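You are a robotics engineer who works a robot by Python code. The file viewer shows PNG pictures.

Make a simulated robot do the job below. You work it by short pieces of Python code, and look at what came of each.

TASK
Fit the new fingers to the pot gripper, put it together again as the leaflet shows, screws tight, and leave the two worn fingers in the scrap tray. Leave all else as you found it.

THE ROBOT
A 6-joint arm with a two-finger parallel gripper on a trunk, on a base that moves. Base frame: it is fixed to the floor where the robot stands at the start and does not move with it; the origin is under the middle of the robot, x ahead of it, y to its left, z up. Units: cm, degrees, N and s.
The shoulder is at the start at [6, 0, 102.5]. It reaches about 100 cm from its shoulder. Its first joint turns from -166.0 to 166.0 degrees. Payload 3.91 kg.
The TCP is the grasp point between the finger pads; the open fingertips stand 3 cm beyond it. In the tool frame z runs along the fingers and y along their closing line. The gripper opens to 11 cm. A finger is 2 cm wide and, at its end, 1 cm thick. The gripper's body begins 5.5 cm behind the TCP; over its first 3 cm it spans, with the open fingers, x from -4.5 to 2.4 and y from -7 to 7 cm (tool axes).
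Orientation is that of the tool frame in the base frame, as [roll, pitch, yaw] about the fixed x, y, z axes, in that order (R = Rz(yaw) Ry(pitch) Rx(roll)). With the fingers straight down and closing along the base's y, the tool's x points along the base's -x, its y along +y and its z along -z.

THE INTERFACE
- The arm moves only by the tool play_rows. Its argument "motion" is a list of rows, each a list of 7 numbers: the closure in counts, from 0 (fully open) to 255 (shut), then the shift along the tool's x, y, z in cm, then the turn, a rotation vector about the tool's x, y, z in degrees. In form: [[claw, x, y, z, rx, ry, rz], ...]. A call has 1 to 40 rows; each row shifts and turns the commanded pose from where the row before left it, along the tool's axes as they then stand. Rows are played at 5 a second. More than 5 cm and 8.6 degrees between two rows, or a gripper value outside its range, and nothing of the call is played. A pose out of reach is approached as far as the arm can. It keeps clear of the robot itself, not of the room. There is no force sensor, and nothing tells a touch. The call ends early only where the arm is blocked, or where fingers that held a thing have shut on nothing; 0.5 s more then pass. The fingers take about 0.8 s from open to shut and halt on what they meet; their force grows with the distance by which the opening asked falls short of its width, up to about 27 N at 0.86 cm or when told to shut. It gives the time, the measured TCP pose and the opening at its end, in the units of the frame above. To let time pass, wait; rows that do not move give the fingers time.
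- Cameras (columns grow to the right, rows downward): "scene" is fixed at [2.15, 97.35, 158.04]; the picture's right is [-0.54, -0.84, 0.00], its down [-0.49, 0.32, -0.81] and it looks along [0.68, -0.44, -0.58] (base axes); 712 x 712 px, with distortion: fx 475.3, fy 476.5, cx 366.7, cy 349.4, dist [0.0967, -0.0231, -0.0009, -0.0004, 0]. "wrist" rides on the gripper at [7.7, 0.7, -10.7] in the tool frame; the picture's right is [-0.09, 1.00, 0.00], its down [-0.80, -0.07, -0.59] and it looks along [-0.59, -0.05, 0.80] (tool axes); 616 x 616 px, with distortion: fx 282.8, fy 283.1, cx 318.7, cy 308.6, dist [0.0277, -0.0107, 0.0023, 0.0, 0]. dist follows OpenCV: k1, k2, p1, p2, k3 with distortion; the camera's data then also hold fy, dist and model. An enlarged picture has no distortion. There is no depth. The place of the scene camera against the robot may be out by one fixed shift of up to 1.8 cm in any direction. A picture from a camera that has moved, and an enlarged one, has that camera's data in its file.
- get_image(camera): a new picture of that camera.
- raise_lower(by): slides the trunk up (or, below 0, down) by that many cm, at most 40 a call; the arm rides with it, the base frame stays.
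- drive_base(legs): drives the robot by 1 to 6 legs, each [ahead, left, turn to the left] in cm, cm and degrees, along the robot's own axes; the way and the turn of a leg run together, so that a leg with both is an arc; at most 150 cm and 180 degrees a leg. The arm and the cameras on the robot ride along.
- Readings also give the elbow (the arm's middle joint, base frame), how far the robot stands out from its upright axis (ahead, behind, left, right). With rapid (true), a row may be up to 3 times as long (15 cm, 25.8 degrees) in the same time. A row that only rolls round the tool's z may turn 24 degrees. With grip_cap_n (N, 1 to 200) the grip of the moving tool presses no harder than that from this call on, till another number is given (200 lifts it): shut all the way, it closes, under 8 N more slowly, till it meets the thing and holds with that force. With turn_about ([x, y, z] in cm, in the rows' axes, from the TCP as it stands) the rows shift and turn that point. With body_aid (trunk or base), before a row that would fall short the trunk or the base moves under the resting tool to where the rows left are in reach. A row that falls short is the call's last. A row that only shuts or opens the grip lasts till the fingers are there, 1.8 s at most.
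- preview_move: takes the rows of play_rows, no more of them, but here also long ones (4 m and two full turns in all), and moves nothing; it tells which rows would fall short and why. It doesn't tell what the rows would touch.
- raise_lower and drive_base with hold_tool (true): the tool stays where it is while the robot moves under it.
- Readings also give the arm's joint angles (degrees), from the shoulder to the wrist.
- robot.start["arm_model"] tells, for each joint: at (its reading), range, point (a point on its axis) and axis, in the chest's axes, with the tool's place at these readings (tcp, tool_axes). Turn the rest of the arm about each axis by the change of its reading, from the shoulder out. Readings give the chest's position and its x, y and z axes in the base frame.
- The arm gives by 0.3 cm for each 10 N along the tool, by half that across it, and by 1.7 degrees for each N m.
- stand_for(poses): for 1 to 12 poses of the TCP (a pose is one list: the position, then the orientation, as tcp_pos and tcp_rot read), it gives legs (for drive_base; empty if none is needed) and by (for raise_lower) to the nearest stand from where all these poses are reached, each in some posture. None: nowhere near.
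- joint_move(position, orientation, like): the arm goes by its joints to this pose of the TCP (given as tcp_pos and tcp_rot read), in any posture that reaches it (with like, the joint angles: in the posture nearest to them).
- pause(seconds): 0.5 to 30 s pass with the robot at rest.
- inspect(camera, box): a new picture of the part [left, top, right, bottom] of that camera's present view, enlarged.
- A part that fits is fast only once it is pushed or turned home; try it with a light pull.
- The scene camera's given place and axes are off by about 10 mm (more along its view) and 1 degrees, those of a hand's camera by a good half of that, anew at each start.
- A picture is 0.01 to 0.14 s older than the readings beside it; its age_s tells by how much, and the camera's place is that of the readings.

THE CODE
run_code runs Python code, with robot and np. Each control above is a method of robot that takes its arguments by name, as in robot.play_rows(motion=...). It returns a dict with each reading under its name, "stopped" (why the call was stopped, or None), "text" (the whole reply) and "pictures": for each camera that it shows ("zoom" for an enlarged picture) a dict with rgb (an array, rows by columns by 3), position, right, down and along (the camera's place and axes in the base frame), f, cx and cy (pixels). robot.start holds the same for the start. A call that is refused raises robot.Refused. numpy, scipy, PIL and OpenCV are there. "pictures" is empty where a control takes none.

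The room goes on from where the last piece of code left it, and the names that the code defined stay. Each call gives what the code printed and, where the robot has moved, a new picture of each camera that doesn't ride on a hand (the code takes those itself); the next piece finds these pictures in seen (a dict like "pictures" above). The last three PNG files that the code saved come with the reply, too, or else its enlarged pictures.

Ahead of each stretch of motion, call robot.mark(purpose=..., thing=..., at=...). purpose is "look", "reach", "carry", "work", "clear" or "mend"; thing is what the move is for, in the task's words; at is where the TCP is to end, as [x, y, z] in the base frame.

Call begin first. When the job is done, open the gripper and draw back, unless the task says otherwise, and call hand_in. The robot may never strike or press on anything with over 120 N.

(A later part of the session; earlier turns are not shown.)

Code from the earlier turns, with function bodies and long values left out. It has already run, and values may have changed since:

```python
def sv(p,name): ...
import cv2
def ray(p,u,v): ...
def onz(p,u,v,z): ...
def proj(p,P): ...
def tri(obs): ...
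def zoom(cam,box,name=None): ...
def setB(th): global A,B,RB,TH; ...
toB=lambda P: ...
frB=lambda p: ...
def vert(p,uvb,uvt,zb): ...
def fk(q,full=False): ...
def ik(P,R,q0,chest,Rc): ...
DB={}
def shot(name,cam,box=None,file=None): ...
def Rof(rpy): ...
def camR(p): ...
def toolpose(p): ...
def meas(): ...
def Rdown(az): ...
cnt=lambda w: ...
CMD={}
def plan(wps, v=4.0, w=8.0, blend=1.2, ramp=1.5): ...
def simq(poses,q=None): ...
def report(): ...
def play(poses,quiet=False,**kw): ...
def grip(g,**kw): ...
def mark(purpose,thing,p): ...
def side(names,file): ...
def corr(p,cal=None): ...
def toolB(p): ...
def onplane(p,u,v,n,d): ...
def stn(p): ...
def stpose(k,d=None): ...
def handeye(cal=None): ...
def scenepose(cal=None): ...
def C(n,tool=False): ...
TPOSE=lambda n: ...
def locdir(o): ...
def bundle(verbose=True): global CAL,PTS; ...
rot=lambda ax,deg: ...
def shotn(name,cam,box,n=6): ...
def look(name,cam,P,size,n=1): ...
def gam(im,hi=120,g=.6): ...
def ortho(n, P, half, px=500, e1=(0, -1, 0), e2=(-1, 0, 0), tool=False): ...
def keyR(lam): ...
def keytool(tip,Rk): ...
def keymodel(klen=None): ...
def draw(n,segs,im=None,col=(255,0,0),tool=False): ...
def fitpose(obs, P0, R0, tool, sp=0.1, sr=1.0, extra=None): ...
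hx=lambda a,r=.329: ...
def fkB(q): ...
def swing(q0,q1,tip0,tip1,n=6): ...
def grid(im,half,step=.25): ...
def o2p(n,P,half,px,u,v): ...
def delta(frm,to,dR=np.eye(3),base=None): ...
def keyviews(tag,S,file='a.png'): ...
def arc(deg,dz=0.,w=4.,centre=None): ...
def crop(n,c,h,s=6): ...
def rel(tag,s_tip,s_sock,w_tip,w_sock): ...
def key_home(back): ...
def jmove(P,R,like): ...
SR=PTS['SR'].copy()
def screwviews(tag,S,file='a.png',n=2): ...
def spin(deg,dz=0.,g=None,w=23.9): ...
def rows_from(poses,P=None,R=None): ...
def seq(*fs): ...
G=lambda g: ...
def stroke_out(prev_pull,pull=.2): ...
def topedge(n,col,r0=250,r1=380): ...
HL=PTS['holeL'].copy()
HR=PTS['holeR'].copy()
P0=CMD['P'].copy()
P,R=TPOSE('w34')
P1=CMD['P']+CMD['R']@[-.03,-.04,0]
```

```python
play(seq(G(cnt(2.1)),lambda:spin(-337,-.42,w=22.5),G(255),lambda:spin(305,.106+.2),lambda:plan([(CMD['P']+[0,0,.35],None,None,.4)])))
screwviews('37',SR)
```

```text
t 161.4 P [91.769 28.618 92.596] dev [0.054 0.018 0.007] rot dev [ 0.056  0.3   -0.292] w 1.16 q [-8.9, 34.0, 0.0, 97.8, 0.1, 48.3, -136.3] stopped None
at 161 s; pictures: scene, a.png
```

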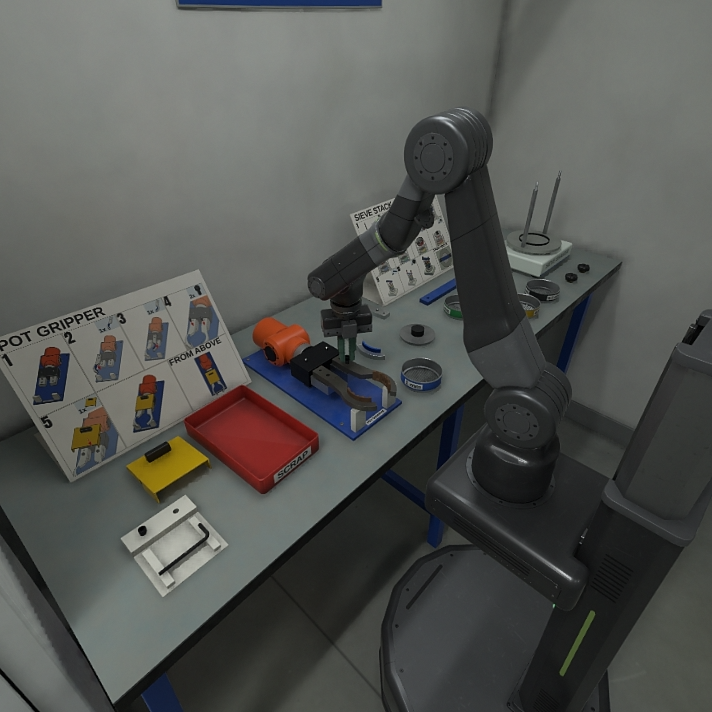

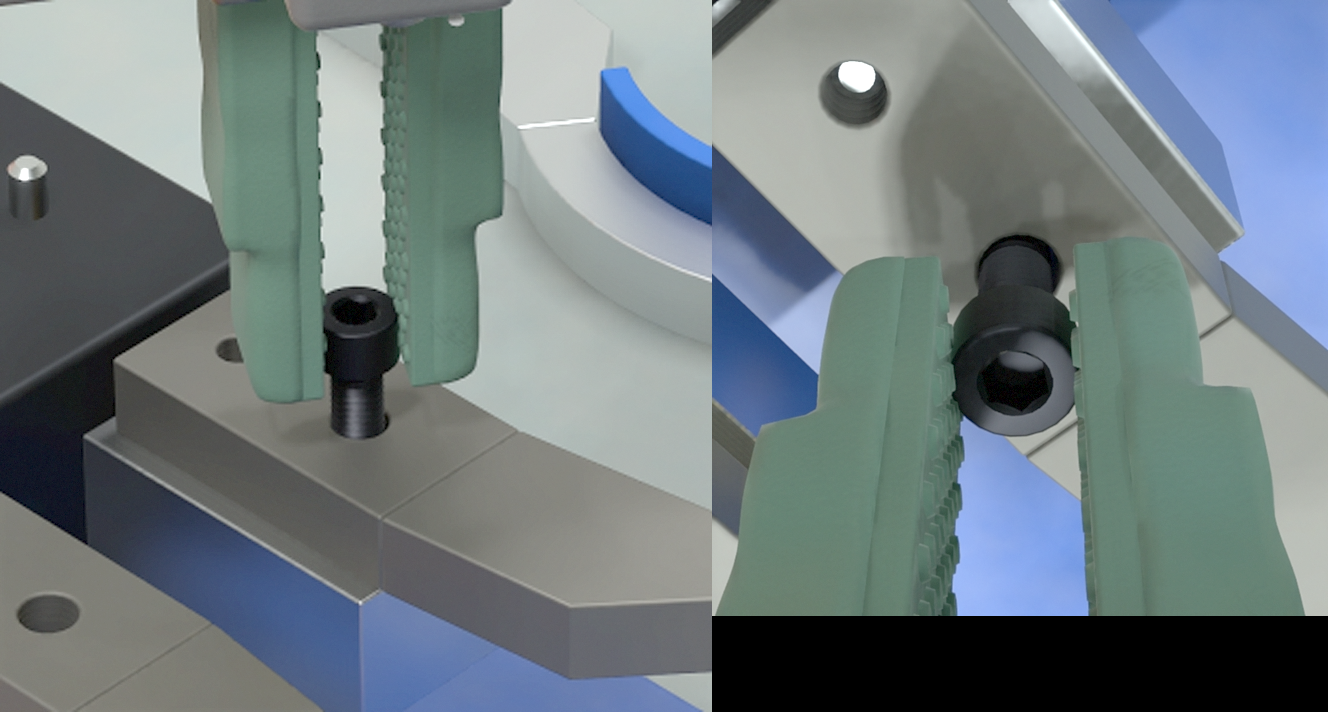

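```python
mark('carry','right screw',HR+[0,0,3.4])
P0=CMD['P'].copy()
play(plan([(P0+[0,0,1.4],None,None,1.0),(P0+[0,1,4],None,None,2.5),(HR+[0,-1,10],Rdown(270),None),(HR+[0.0,0.0,5.5],None,None,2)],v=4.7,w=8.4,blend=.9))
screwviews('38',HR+[0,0,.7],n=3)
```

```text
t 165.8 P [89.493 75.822 87.069] dev [-0.035  0.048  0.006] rot dev [-0.167 -0.119  0.056] w 1.16 q [-54.5, 57.9, 0.0, 61.3, -0.1, 60.8, -35.3] stopped None
at 166 s; pictures: scene, a.png
```

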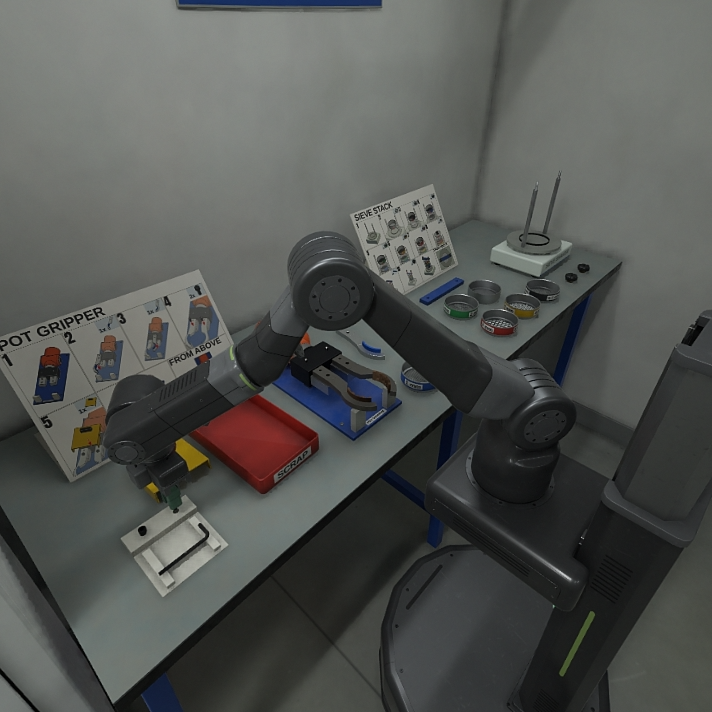

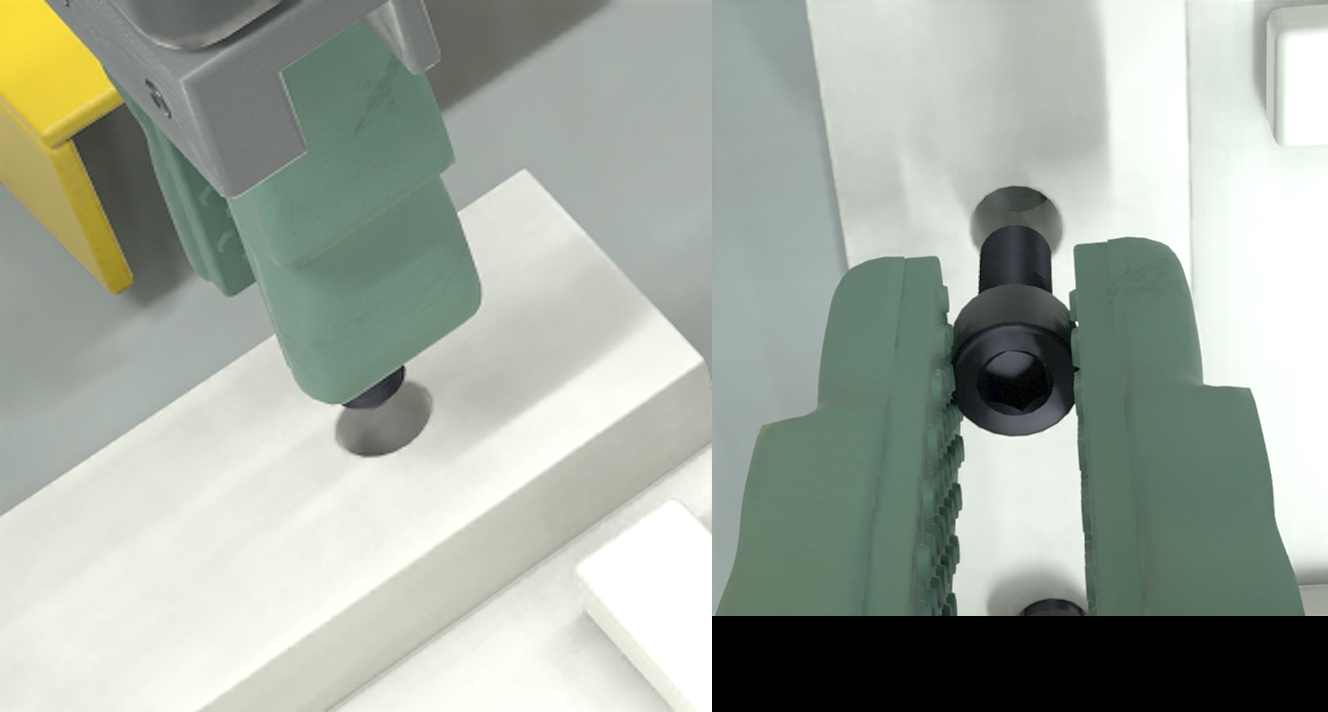

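```python
d=rel('38',(370,379),(384,418),(303,258),(304.5,224.5))
P0=CMD['P'].copy()
play(plan([(P0+[-d[0],-d[1],-.6],None,None,.8),(P0+[-d[0],-d[1],-d[2]-1.5],None,None,.7)],blend=.5))
PARK_R=(CMD['P'].copy(),CMD['R'].copy())
mark('clear','right screw',CMD['P']+[0,0,4])
grip(cnt(2.2))
screwviews('39',HR+[0,0,.7],'a.png')
GL=np.array([90.95,35.02,90.36]);GR=np.array([90.92,28.61,90.36])
mark('reach','worn left finger',GL)
P0=CMD['P'].copy()
ps=plan([(P0+[0,0,2],None,None,2),(P0+[0,-3,7],None,None,4),(GL+[0,1,5.5],Rdown(179.7),cnt(4.2)),(GL+[0,0,2],None,None,2.5),(GL,None,None,1.2)],v=4.7,w=8.4,blend=.9)
print(simq(ps)[1]);play(ps)
shot('w40','wrist',None,'b.png');look('s40','scene',GL+[0,0,-2],70,2);sv(DB['s40'],'c.png')
```

```text
tip-socket [0.005 0.023 0.753] [0.02, 0.02] [0.043, 0.043]
t 167.0 P [89.512 75.592 84.817] dev [-0.011 -0.158  0.007] rot dev [-0.11  -0.151  0.041] w 1.16 q [-54.5, 59.7, 0.0, 61.6, -0.2, 58.7, -35.3] stopped None
t 167.8 P [89.481 75.757 84.645] dev [-0.042  0.006 -0.165] rot dev [-0.117 -0.019  0.093] w 2.17 q [-54.5, 59.9, 0.0, 61.5, -0.2, 58.6, -35.3] stopped None
8.06021102350843e-11
t 171.9 P [90.831 34.946 90.224] dev [-0.119 -0.074 -0.136] rot dev [0.023 0.342 0.075] w 4.18 q [-17.4, 36.4, 0.0, 99.1, 0.2, 44.8, 17.7] stopped None
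at 172 s; pictures: scene, a.png, b.png, c.png
```

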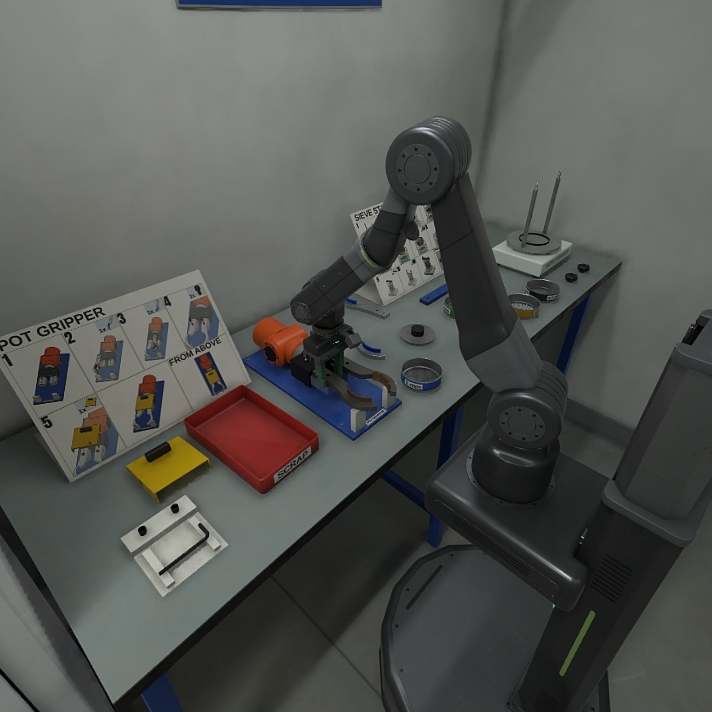

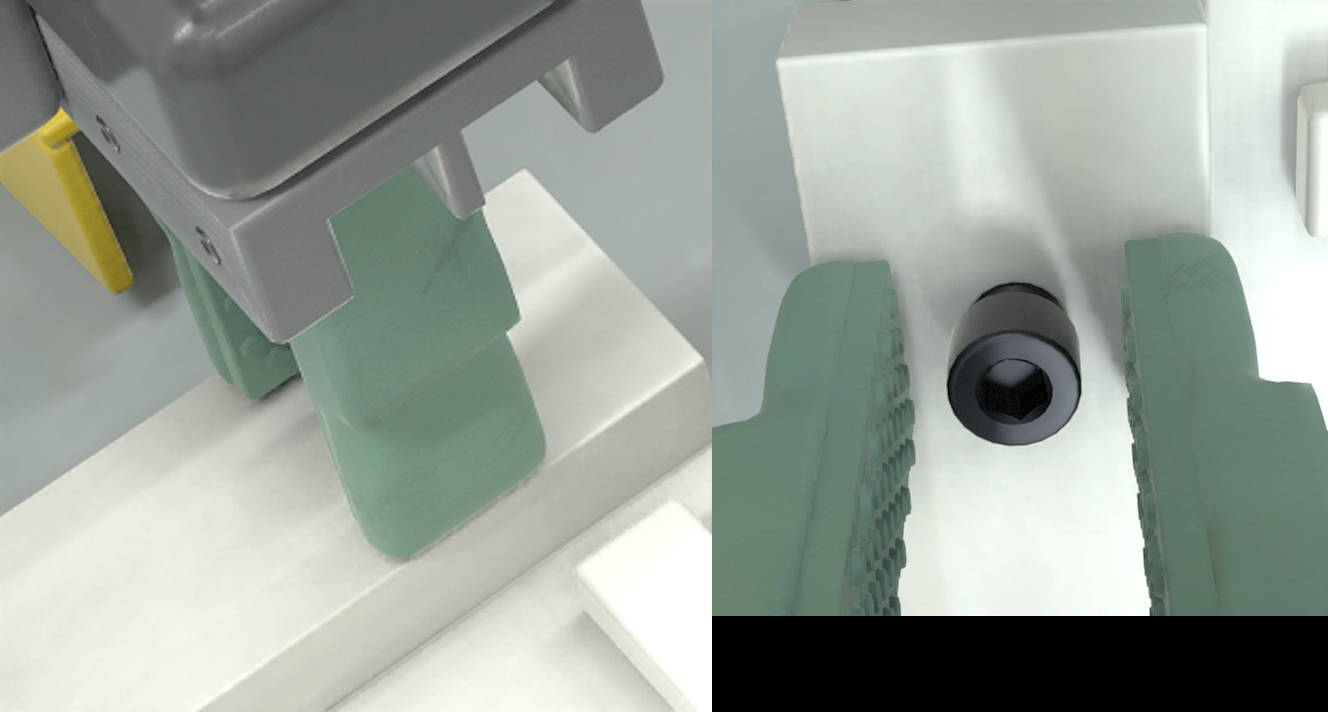

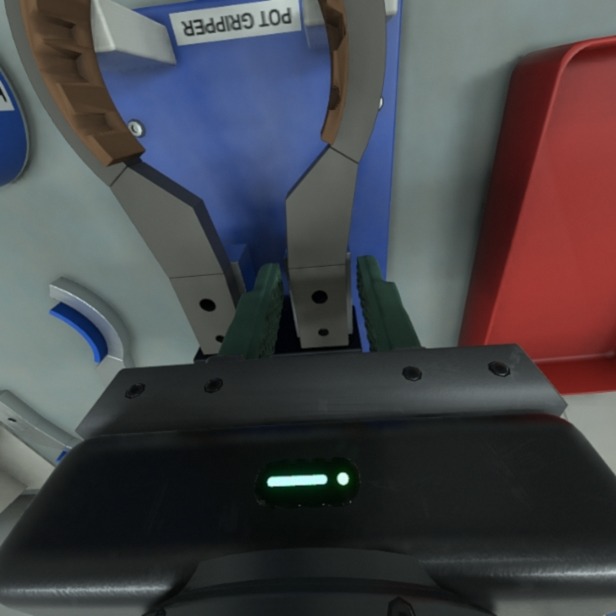

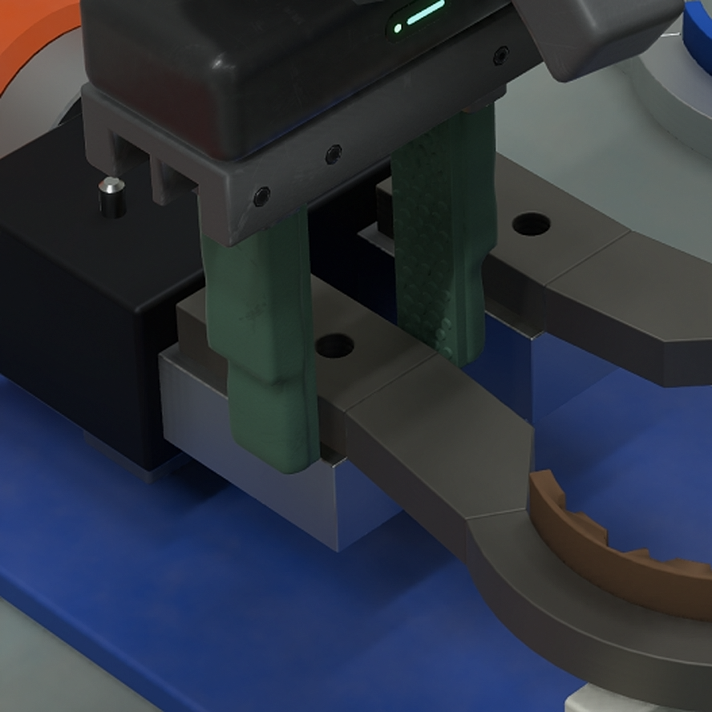

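```python
shotn('w40a','wrist',[260,240,380,360],2);shotn('w40b','wrist',[270,90,400,220],2);shotn('w40c','wrist',[110,0,310,200],2)
play([(CMD['P']+[0,0,.04],CMD['R'],CMD['g']),(CMD['P']+[0,0,.04],CMD['R'],255)])
shotn('w41a','wrist',[260,240,380,360],2);shotn('w41b','wrist',[270,90,400,220],2);shotn('w41c','wrist',[110,0,310,200],2);look('s41','scene',GL+[0,0,-2],70,2)
mark('carry','worn left finger',[99,58.5,83.7])
play(plan([(CMD['P']+[0,0,1.2],None,None,.7),(CMD['P']+[0,0,3.5],None,None,2)]))
shotn('w42a','wrist',[260,240,380,360],2);shotn('w42b','wrist',[270,90,400,220],2);look('s42','scene',GL+[-3,0,-1],90,2)
side(['w41a','w42a'],'a.png');side(['w41b','w42b'],'b.png');sv(DB['s42'],'c.png')
```

```text
t 173.0 P [91.048 35.073 90.441] dev [0.098 0.053 0.041] rot dev [-0.067 -0.074  0.102] w 2.95 q [-17.4, 36.2, 0.0, 99.2, -0.1, 44.6, 18.0] stopped None
t 175.1 P [90.885 35.095 93.859] dev [-0.065  0.075 -0.041] rot dev [-0.117 -0.201  0.06 ] w 2.95 q [-17.6, 32.3, 0.0, 98.1, -0.2, 49.3, 18.2] stopped None
at 175 s; pictures: scene, a.png, b.png, c.png
```

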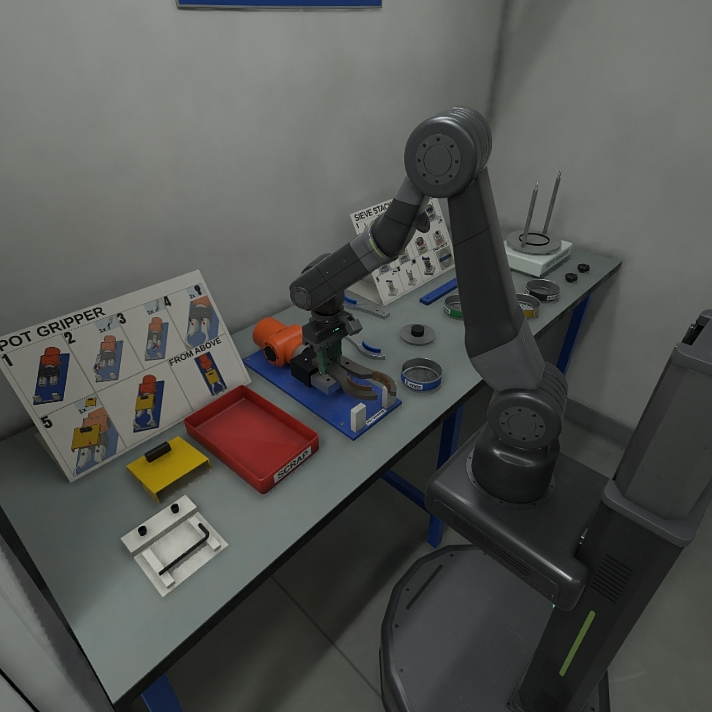

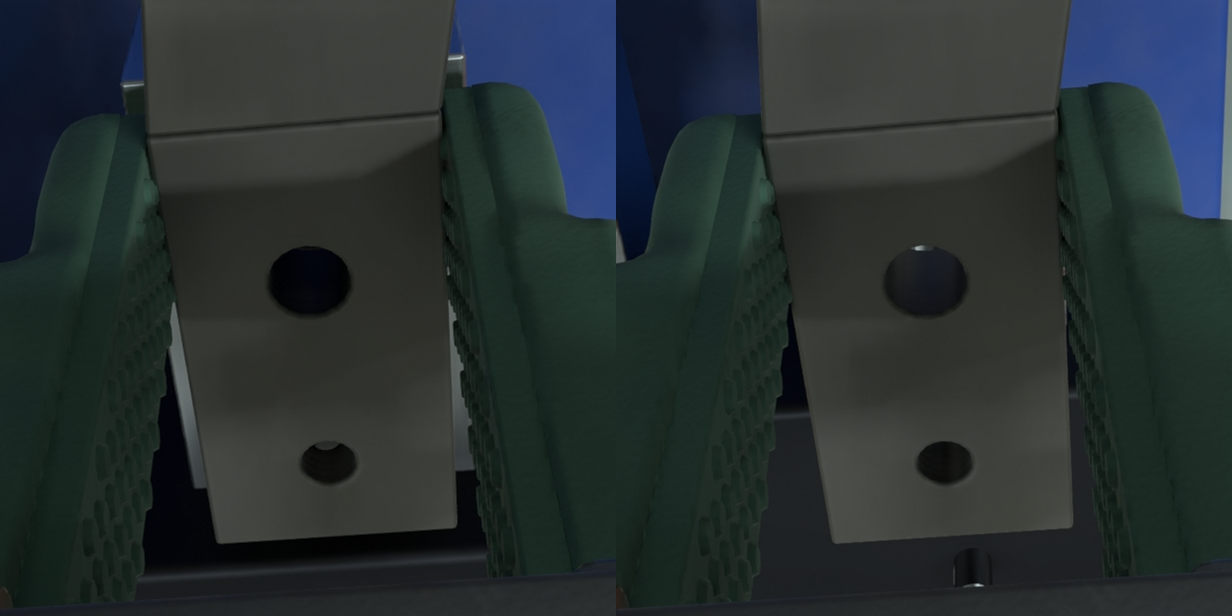

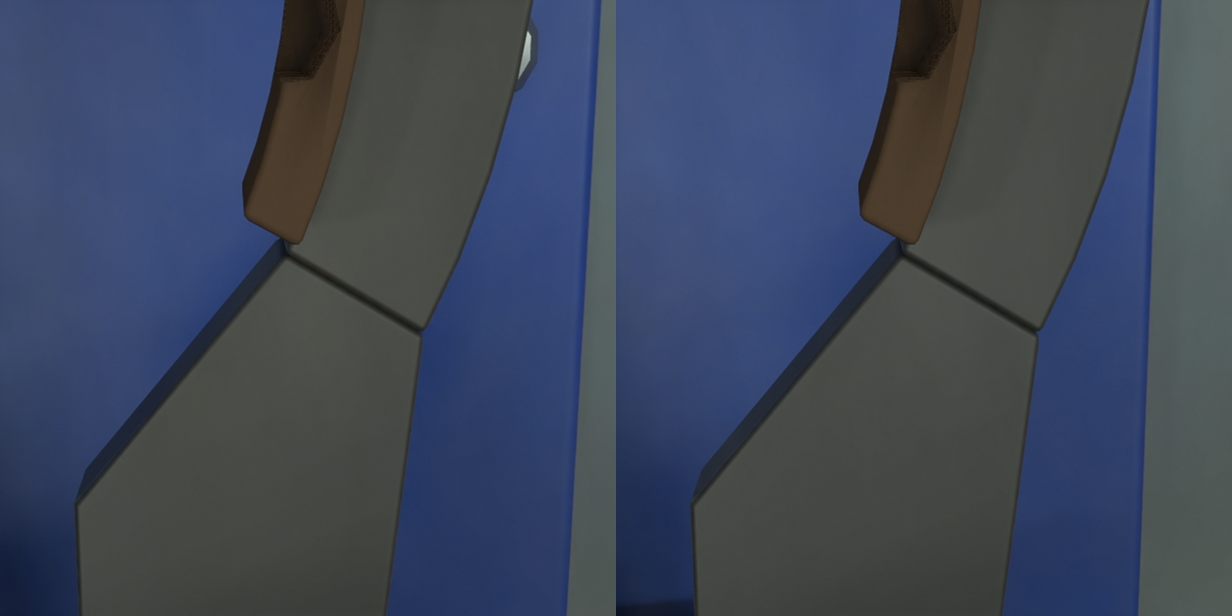

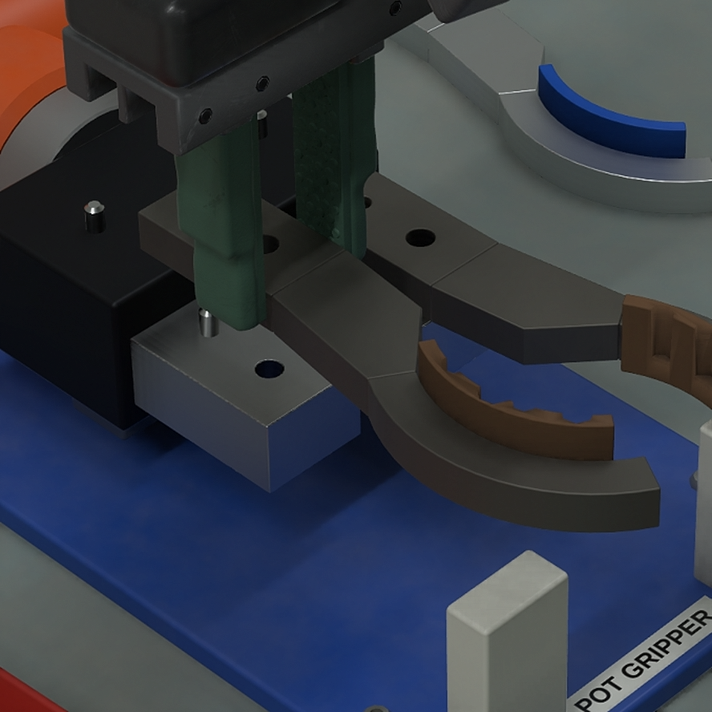

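```python
shot('s43','scene',[175,365,330,505]);shot('w43','wrist')
ims=[]
for n in ('s43','w43','w22'):
    im=np.clip(ortho(n,[95,55,83.6],16,480),0,255).astype(np.uint8).copy()
    for k in range(-15,16,5):
        c=int(239.5+k*15);cv2.line(im,(c,0),(c,479),(0,255,0) if k==0 else (90,90,90),1);cv2.line(im,(0,c),(479,c),(0,255,0) if k==0 else (90,90,90),1)
    ims.append(im)
side(ims,'a.png');side(['s43','w43'],'b.png')
```

```text
at 175 s; pictures: a.png, b.png
```

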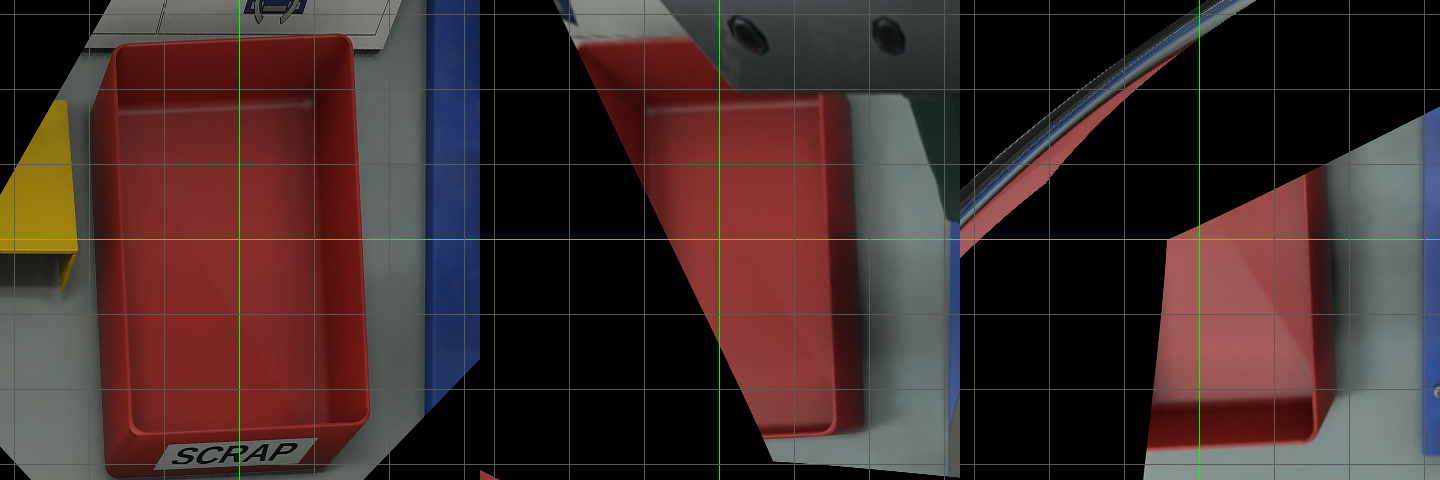

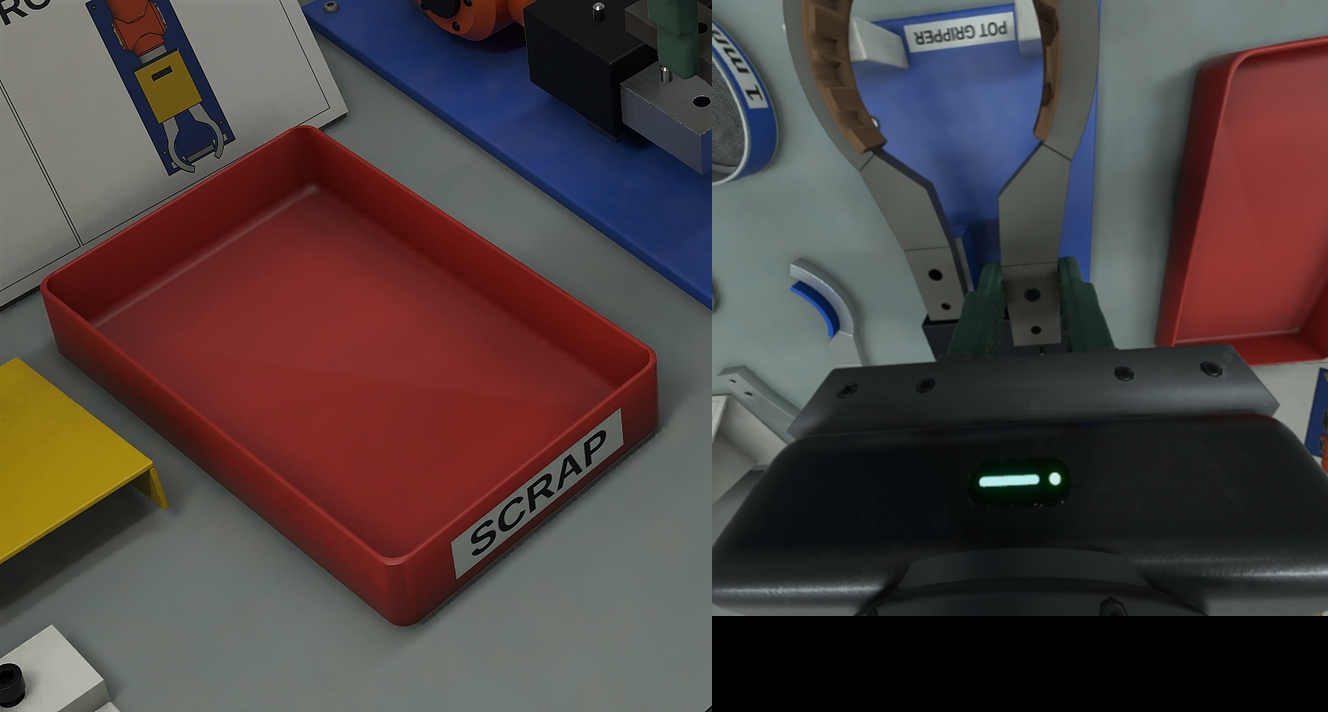

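```python
print(tri([(C('s43'),313,188),(C('w43'),465,342)]))
T1=np.array([100.0,58.2,83.75])
ps=plan([(T1+[-1,-3,9],Rdown(182),None),(T1+[0,0,5.5],None,None,3),(T1+[0,0,1],None,None,2.5),(T1,None,None,.8)],v=4.5,blend=.9)
play(ps)
look('s44','scene',T1+[-5,0,-2],120,1);shot('w44','wrist');side(['s44','w44'],'a.png')
mark('clear','worn left finger',T1+[0,0,6])
grip(cnt(4.2))
shot('w45','wrist');side(['w44','w45'],'b.png')
GR=np.array([90.98,28.61,90.42])
mark('reach','worn right finger',GR)
ps=plan([(T1+[0,0,2],None,None,2),(T1+[-1,-2,10],None,None,4),(GR+[1,6,5],Rdown(179.7),None),(GR+[0,0,3],None,None,3),(GR,None,None,1.3)],v=4.6,blend=.8)
print(np.array([p for p,_,_ in ps]).round(1))
play(ps)
shot('w46','wrist');look('s46','scene',GR+[0,0,-2],70,2);side(['s46','w46'],'c.png')
```

```text
(array([105.594,  49.507,  82.161]), [0.052, 0.052])
t 177.5 P [99.866 58.25  83.777] dev [-0.134  0.05   0.027] rot dev [-0.025 -0.127 -0.188] w 2.95 q [-36.0, 57.6, 0.0, 68.7, -0.1, 53.5, 34.5] stopped None
t 178.4 P [99.973 58.136 83.597] dev [-0.027 -0.064 -0.153] rot dev [-0.126 -0.047 -0.28 ] w 4.24 q [-36.0, 57.8, 0.0, 68.7, -0.1, 53.5, 34.5] stopped None
[[100.   58.2  84.4]
 [ 99.8  57.8  86.9]
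 [ 99.4  57.   90.5]
 [ 98.6  55.   93.3]
 [ 97.4  51.1  94.1]
 [ 95.9  46.8  94.5]
 [ 94.5  42.4  94.8]
 [ 93.1  38.1  95.2]
 [ 92.   34.2  95.1]
 [ 91.4  31.2  94.3]
 [ 91.1  29.2  93.3]
 [ 91.   28.6  92. ]
 [ 91.   28.6  90.9]
 [ 91.   28.6  90.4]]
t 181.8 P [90.973 28.66  90.334] dev [-0.007  0.05  -0.086] rot dev [-0.154 -0.019 -0.225] w 4.24 q [-9.2, 35.8, 0.0, 100.2, -0.1, 43.8, 10.0] stopped None
at 182 s; pictures: scene, a.png, b.png, c.png
```

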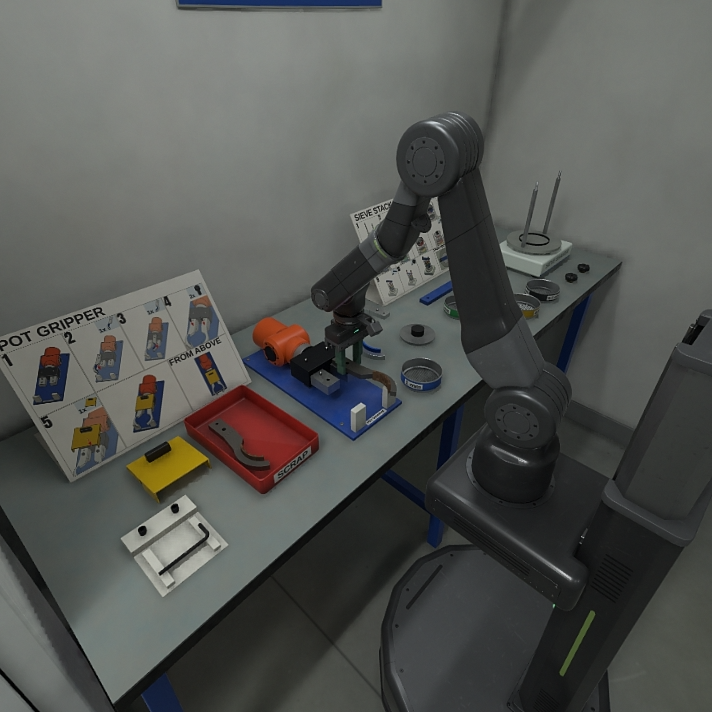

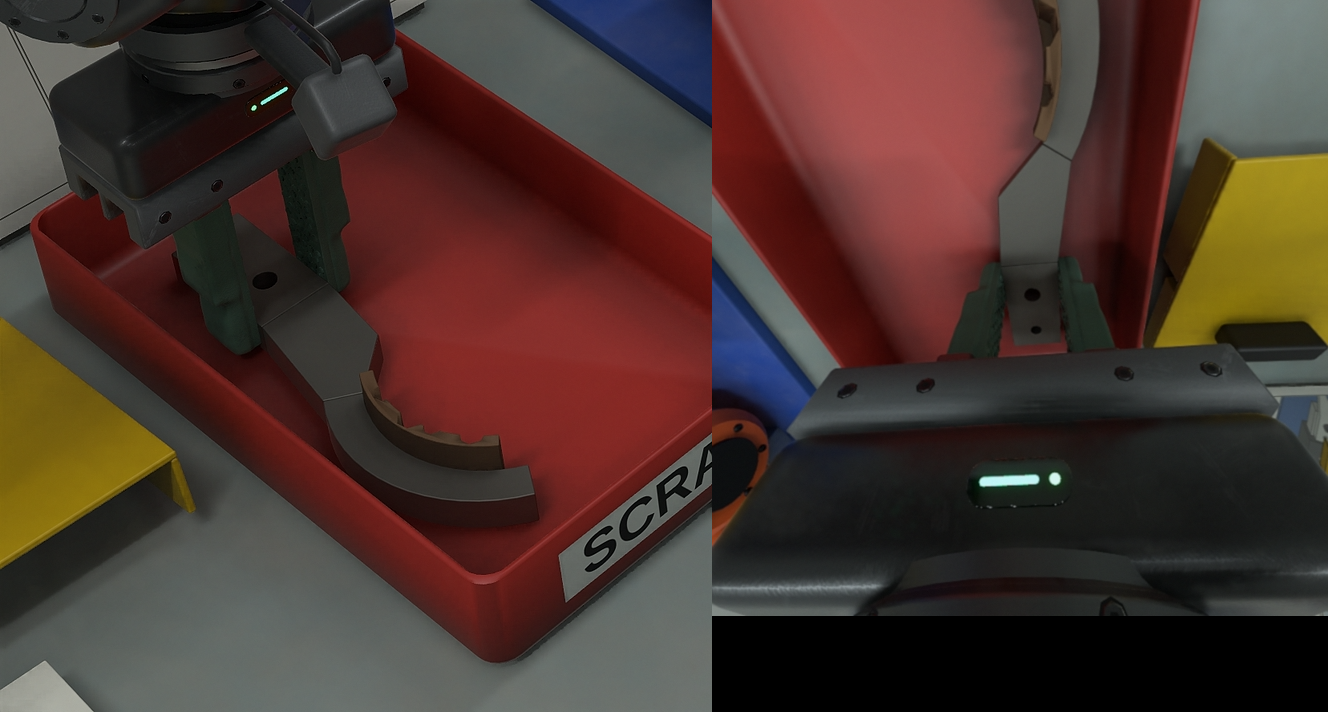

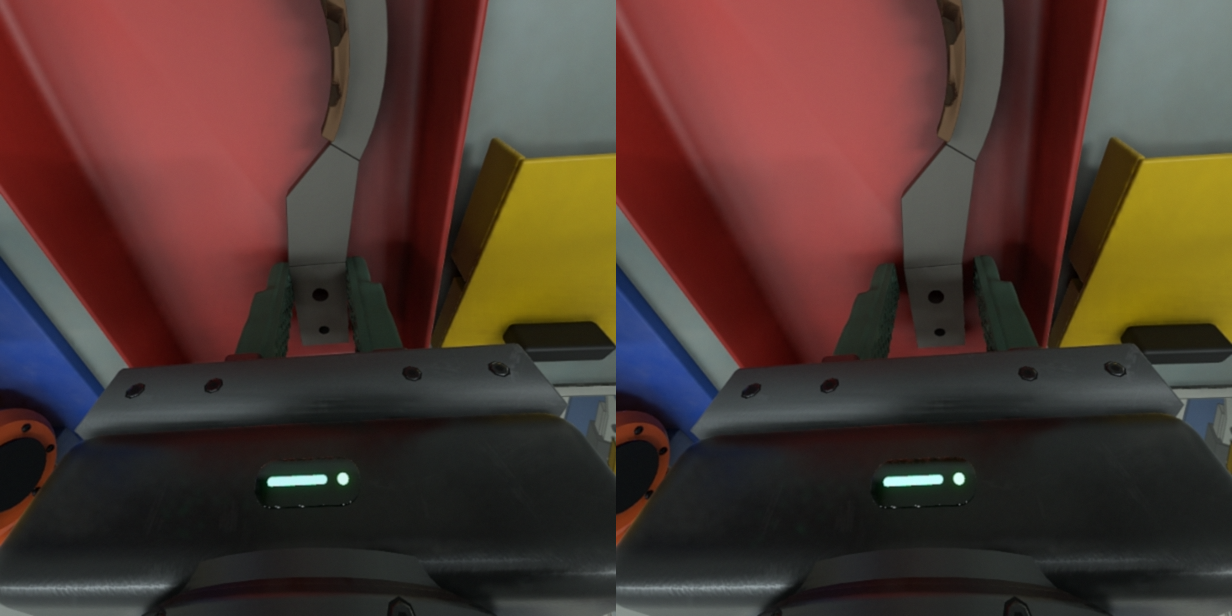

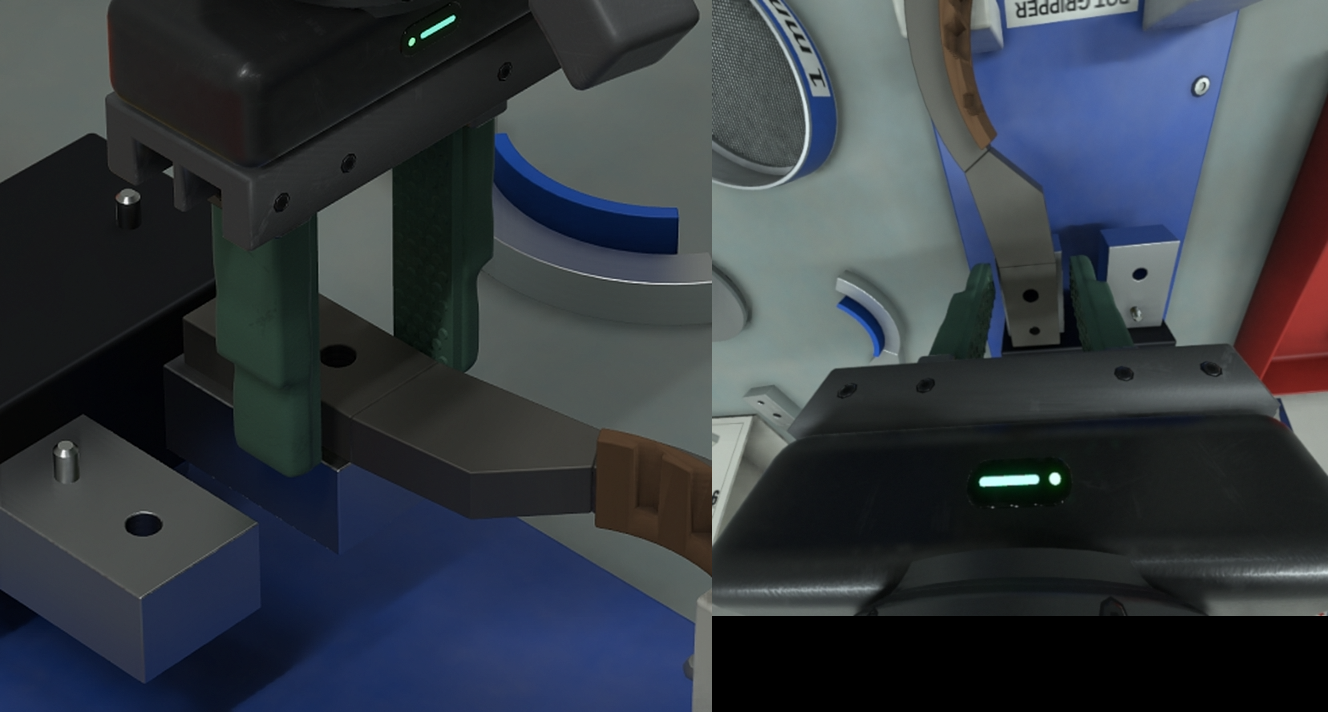

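```python
shotn('w46a','wrist',[370,220,490,340],2);shotn('w46b','wrist',[260,240,380,360],2);shotn('w46c','wrist',[430,30,540,140],2);shotn('w46d','wrist',[0,350,120,470],2)
grip(255)
T2=np.array([100.0,52.6,83.85])
mark('carry','worn right finger',T2)
P0=CMD['P'].copy()
play(plan([(P0+[0,0,1.2],None,None,.7),(P0+[0,0,3.5],None,None,2),(T2+[-1,-3,9],Rdown(182),None),(T2+[0,0,5.5],None,None,3),(T2+[0,0,1],None,None,2.5),(T2,None,None,.8)],v=4.5,blend=.8))
shot('w47','wrist')
mark('clear','worn right finger',T2+[0,0,6])
grip(cnt(4.2))
shot('w48','wrist');side(['w47','w48'],'a.png')
u=PTS['f1h1']-PTS['f1h2'];u[2]=0;u/=np.linalg.norm(u);azF1=np.degrees(np.arctan2(u[1],u[0]))+180
F1=PTS['f1h2']-.82*u+[0,0,2.02];print(F1,azF1)
mark('reach','new left finger',F1)
ps=plan([(T2+[0,0,2],None,None,2),(T2+[0,-2,11],None,None,4),([101,32,96.5],None,None),(F1+[-1,4,11],Rdown(azF1),cnt(4.4)),(F1+[0,0,5],None,None,3.5),(F1+[0,0,1.8],None,None,2)],v=4.6,blend=.8)
print(np.array([p for p,_,_ in ps]).round(1),simq(ps)[1])
play(ps)
shot('w49','wrist');shotn('w49a','wrist',[260,215,380,335],2);side(['w49','w49a'],'b.png');side(['w46a','w46c'],'c.png')
```

```text
t 183.0 P [90.977 28.633 90.35 ] dev [-0.003  0.023 -0.07 ] rot dev [-0.136  0.088 -0.251] w 2.94 q [-9.2, 35.8, 0.0, 100.1, -0.1, 44.0, 9.9] stopped None
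t 186.1 P [99.782 52.779 83.673] dev [-0.218  0.179 -0.177] rot dev [-0.252 -0.01  -0.232] w 2.94 q [-31.6, 55.3, 0.0, 74.2, -0.2, 50.6, 30.2] stopped None
t 187.1 P [99.898 52.782 83.669] dev [-0.102  0.182 -0.181] rot dev [-0.143  0.016 -0.287] w 4.26 q [-31.6, 55.4, 0.0, 74.1, -0.2, 50.6, 30.2] stopped None
[107.519  11.592  83.428] 175.62669145601157
[[100.   52.6  84.5]
 [100.   52.3  86.8]
 [100.   51.6  90.3]
 [100.   50.3  93.6]
 [100.2  47.1  95.1]
 [100.4  42.8  95.5]
 [100.7  38.4  95.9]
 [101.   34.   96.3]
 [101.8  29.7  96.2]
 [103.2  25.5  95.7]
 [104.6  21.4  95.2]
 [105.9  17.4  94.5]
 [106.8  14.5  92.7]
 [107.2  12.7  90. ]
 [107.5  11.7  87.6]
 [107.5  11.6  85.8]
 [107.5  11.6  85.2]] 5.546762625104557e-11
t 191.3 P [107.393  11.687  85.113] dev [-0.126  0.095 -0.115] rot dev [-0.203 -0.063  0.018] w 4.26 q [9.6, 58.0, 0.0, 64.9, -0.2, 56.9, -4.9] stopped None
at 191 s; pictures: scene, a.png, b.png, c.png
```

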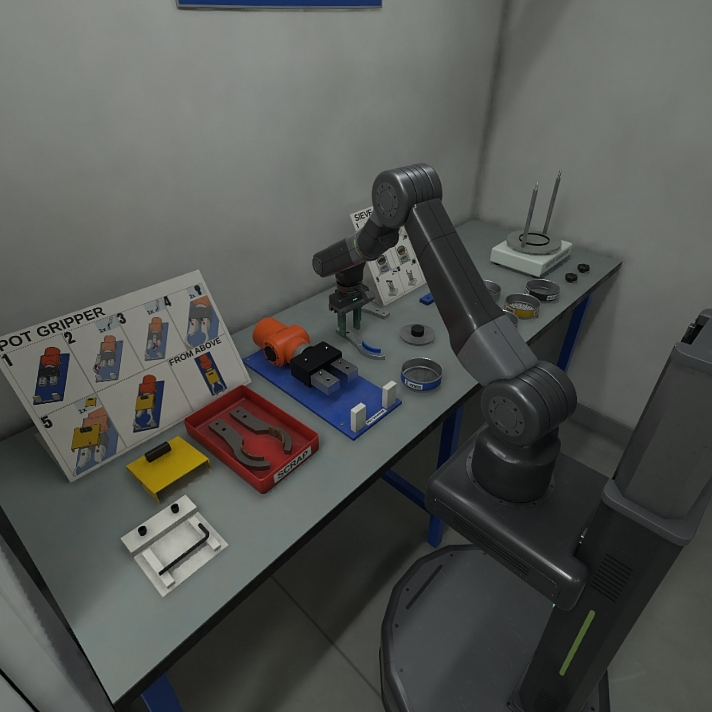

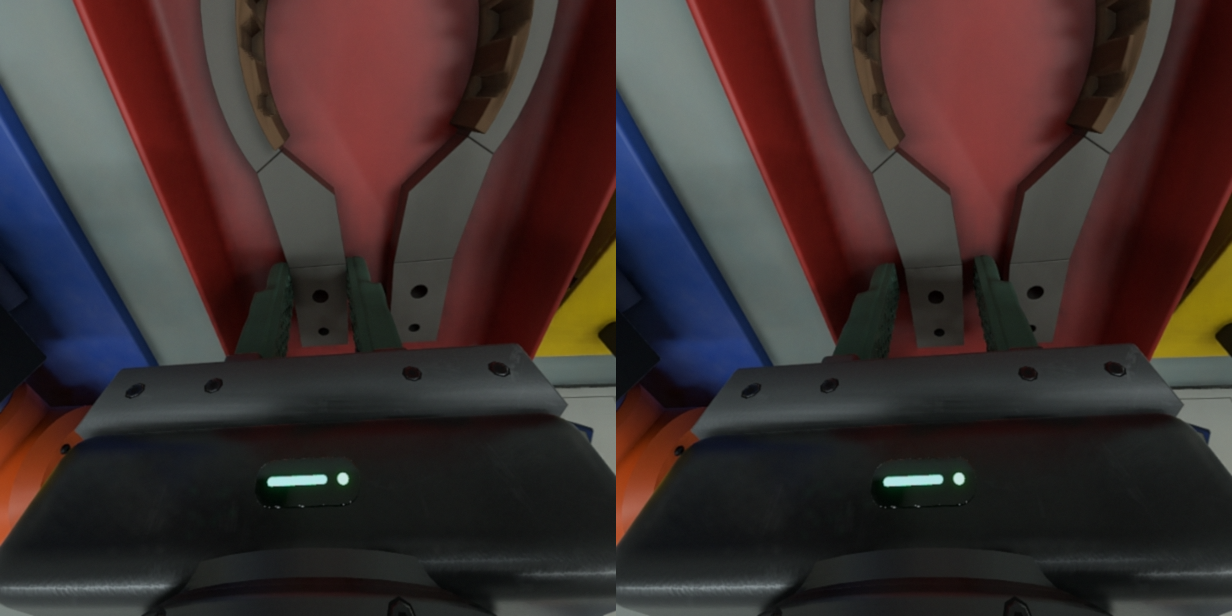

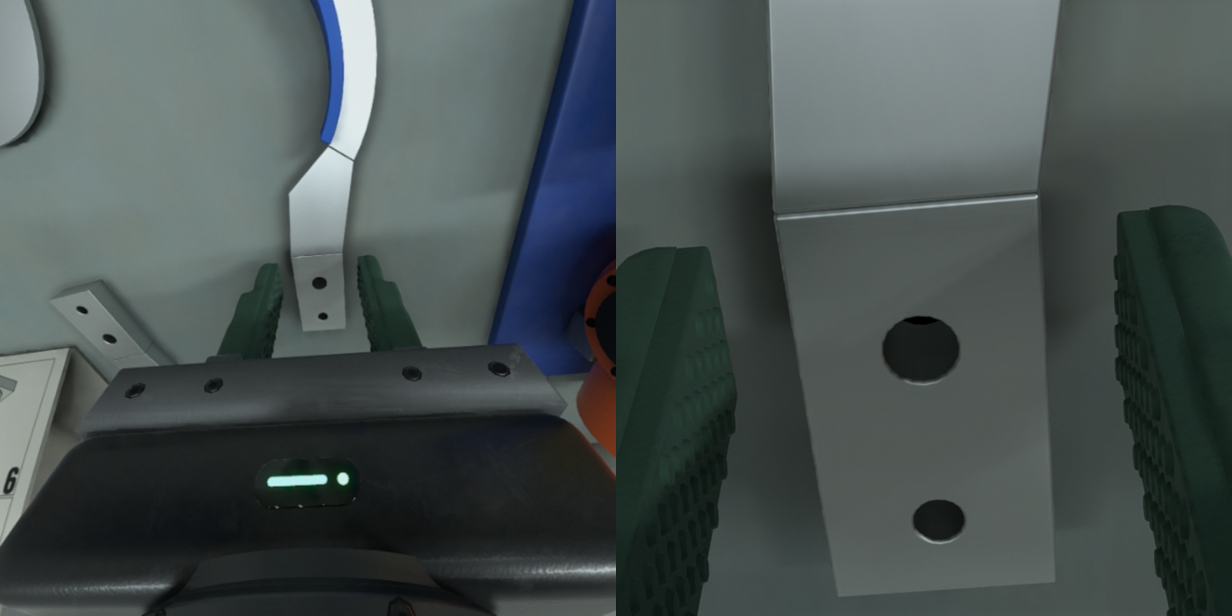

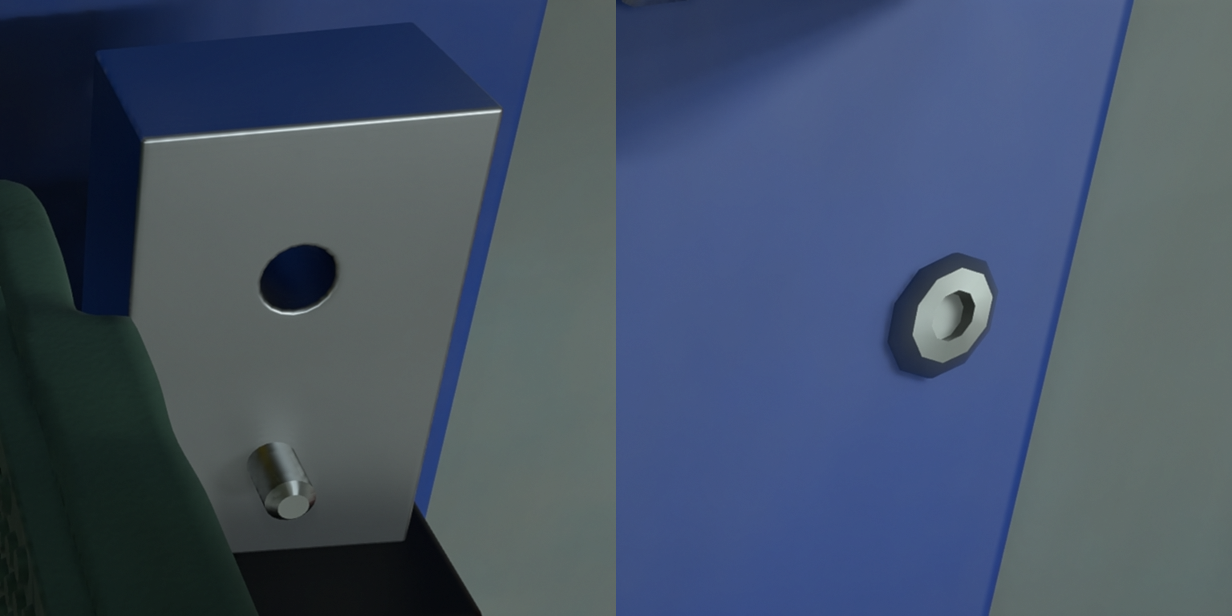

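```python
shotn('w49b','wrist',[30,260,160,390],2);look('s49','scene',[93,31.8,87.4],50,4);look('s49b','scene',[83.4,39,81.3],50,2)
side(['w49b','w46d'],'a.png');side([gam(DB['s49']['f32'],200),gam(DB['s49b']['f32'],200)],'b.png');side(['w40a','w40c'],'c.png')
print(onz(C('w49a'),305,350,81.41),onz(C('w49a'),323,521,81.41),PTS['f1h2'],PTS['f1h1'])
```

```text
[108.466  11.423  81.41 ] [111.049  11.224  81.41 ] [108.336  11.53   81.408] [110.929  11.331  81.411]
at 191 s; pictures: a.png, b.png, c.png
```

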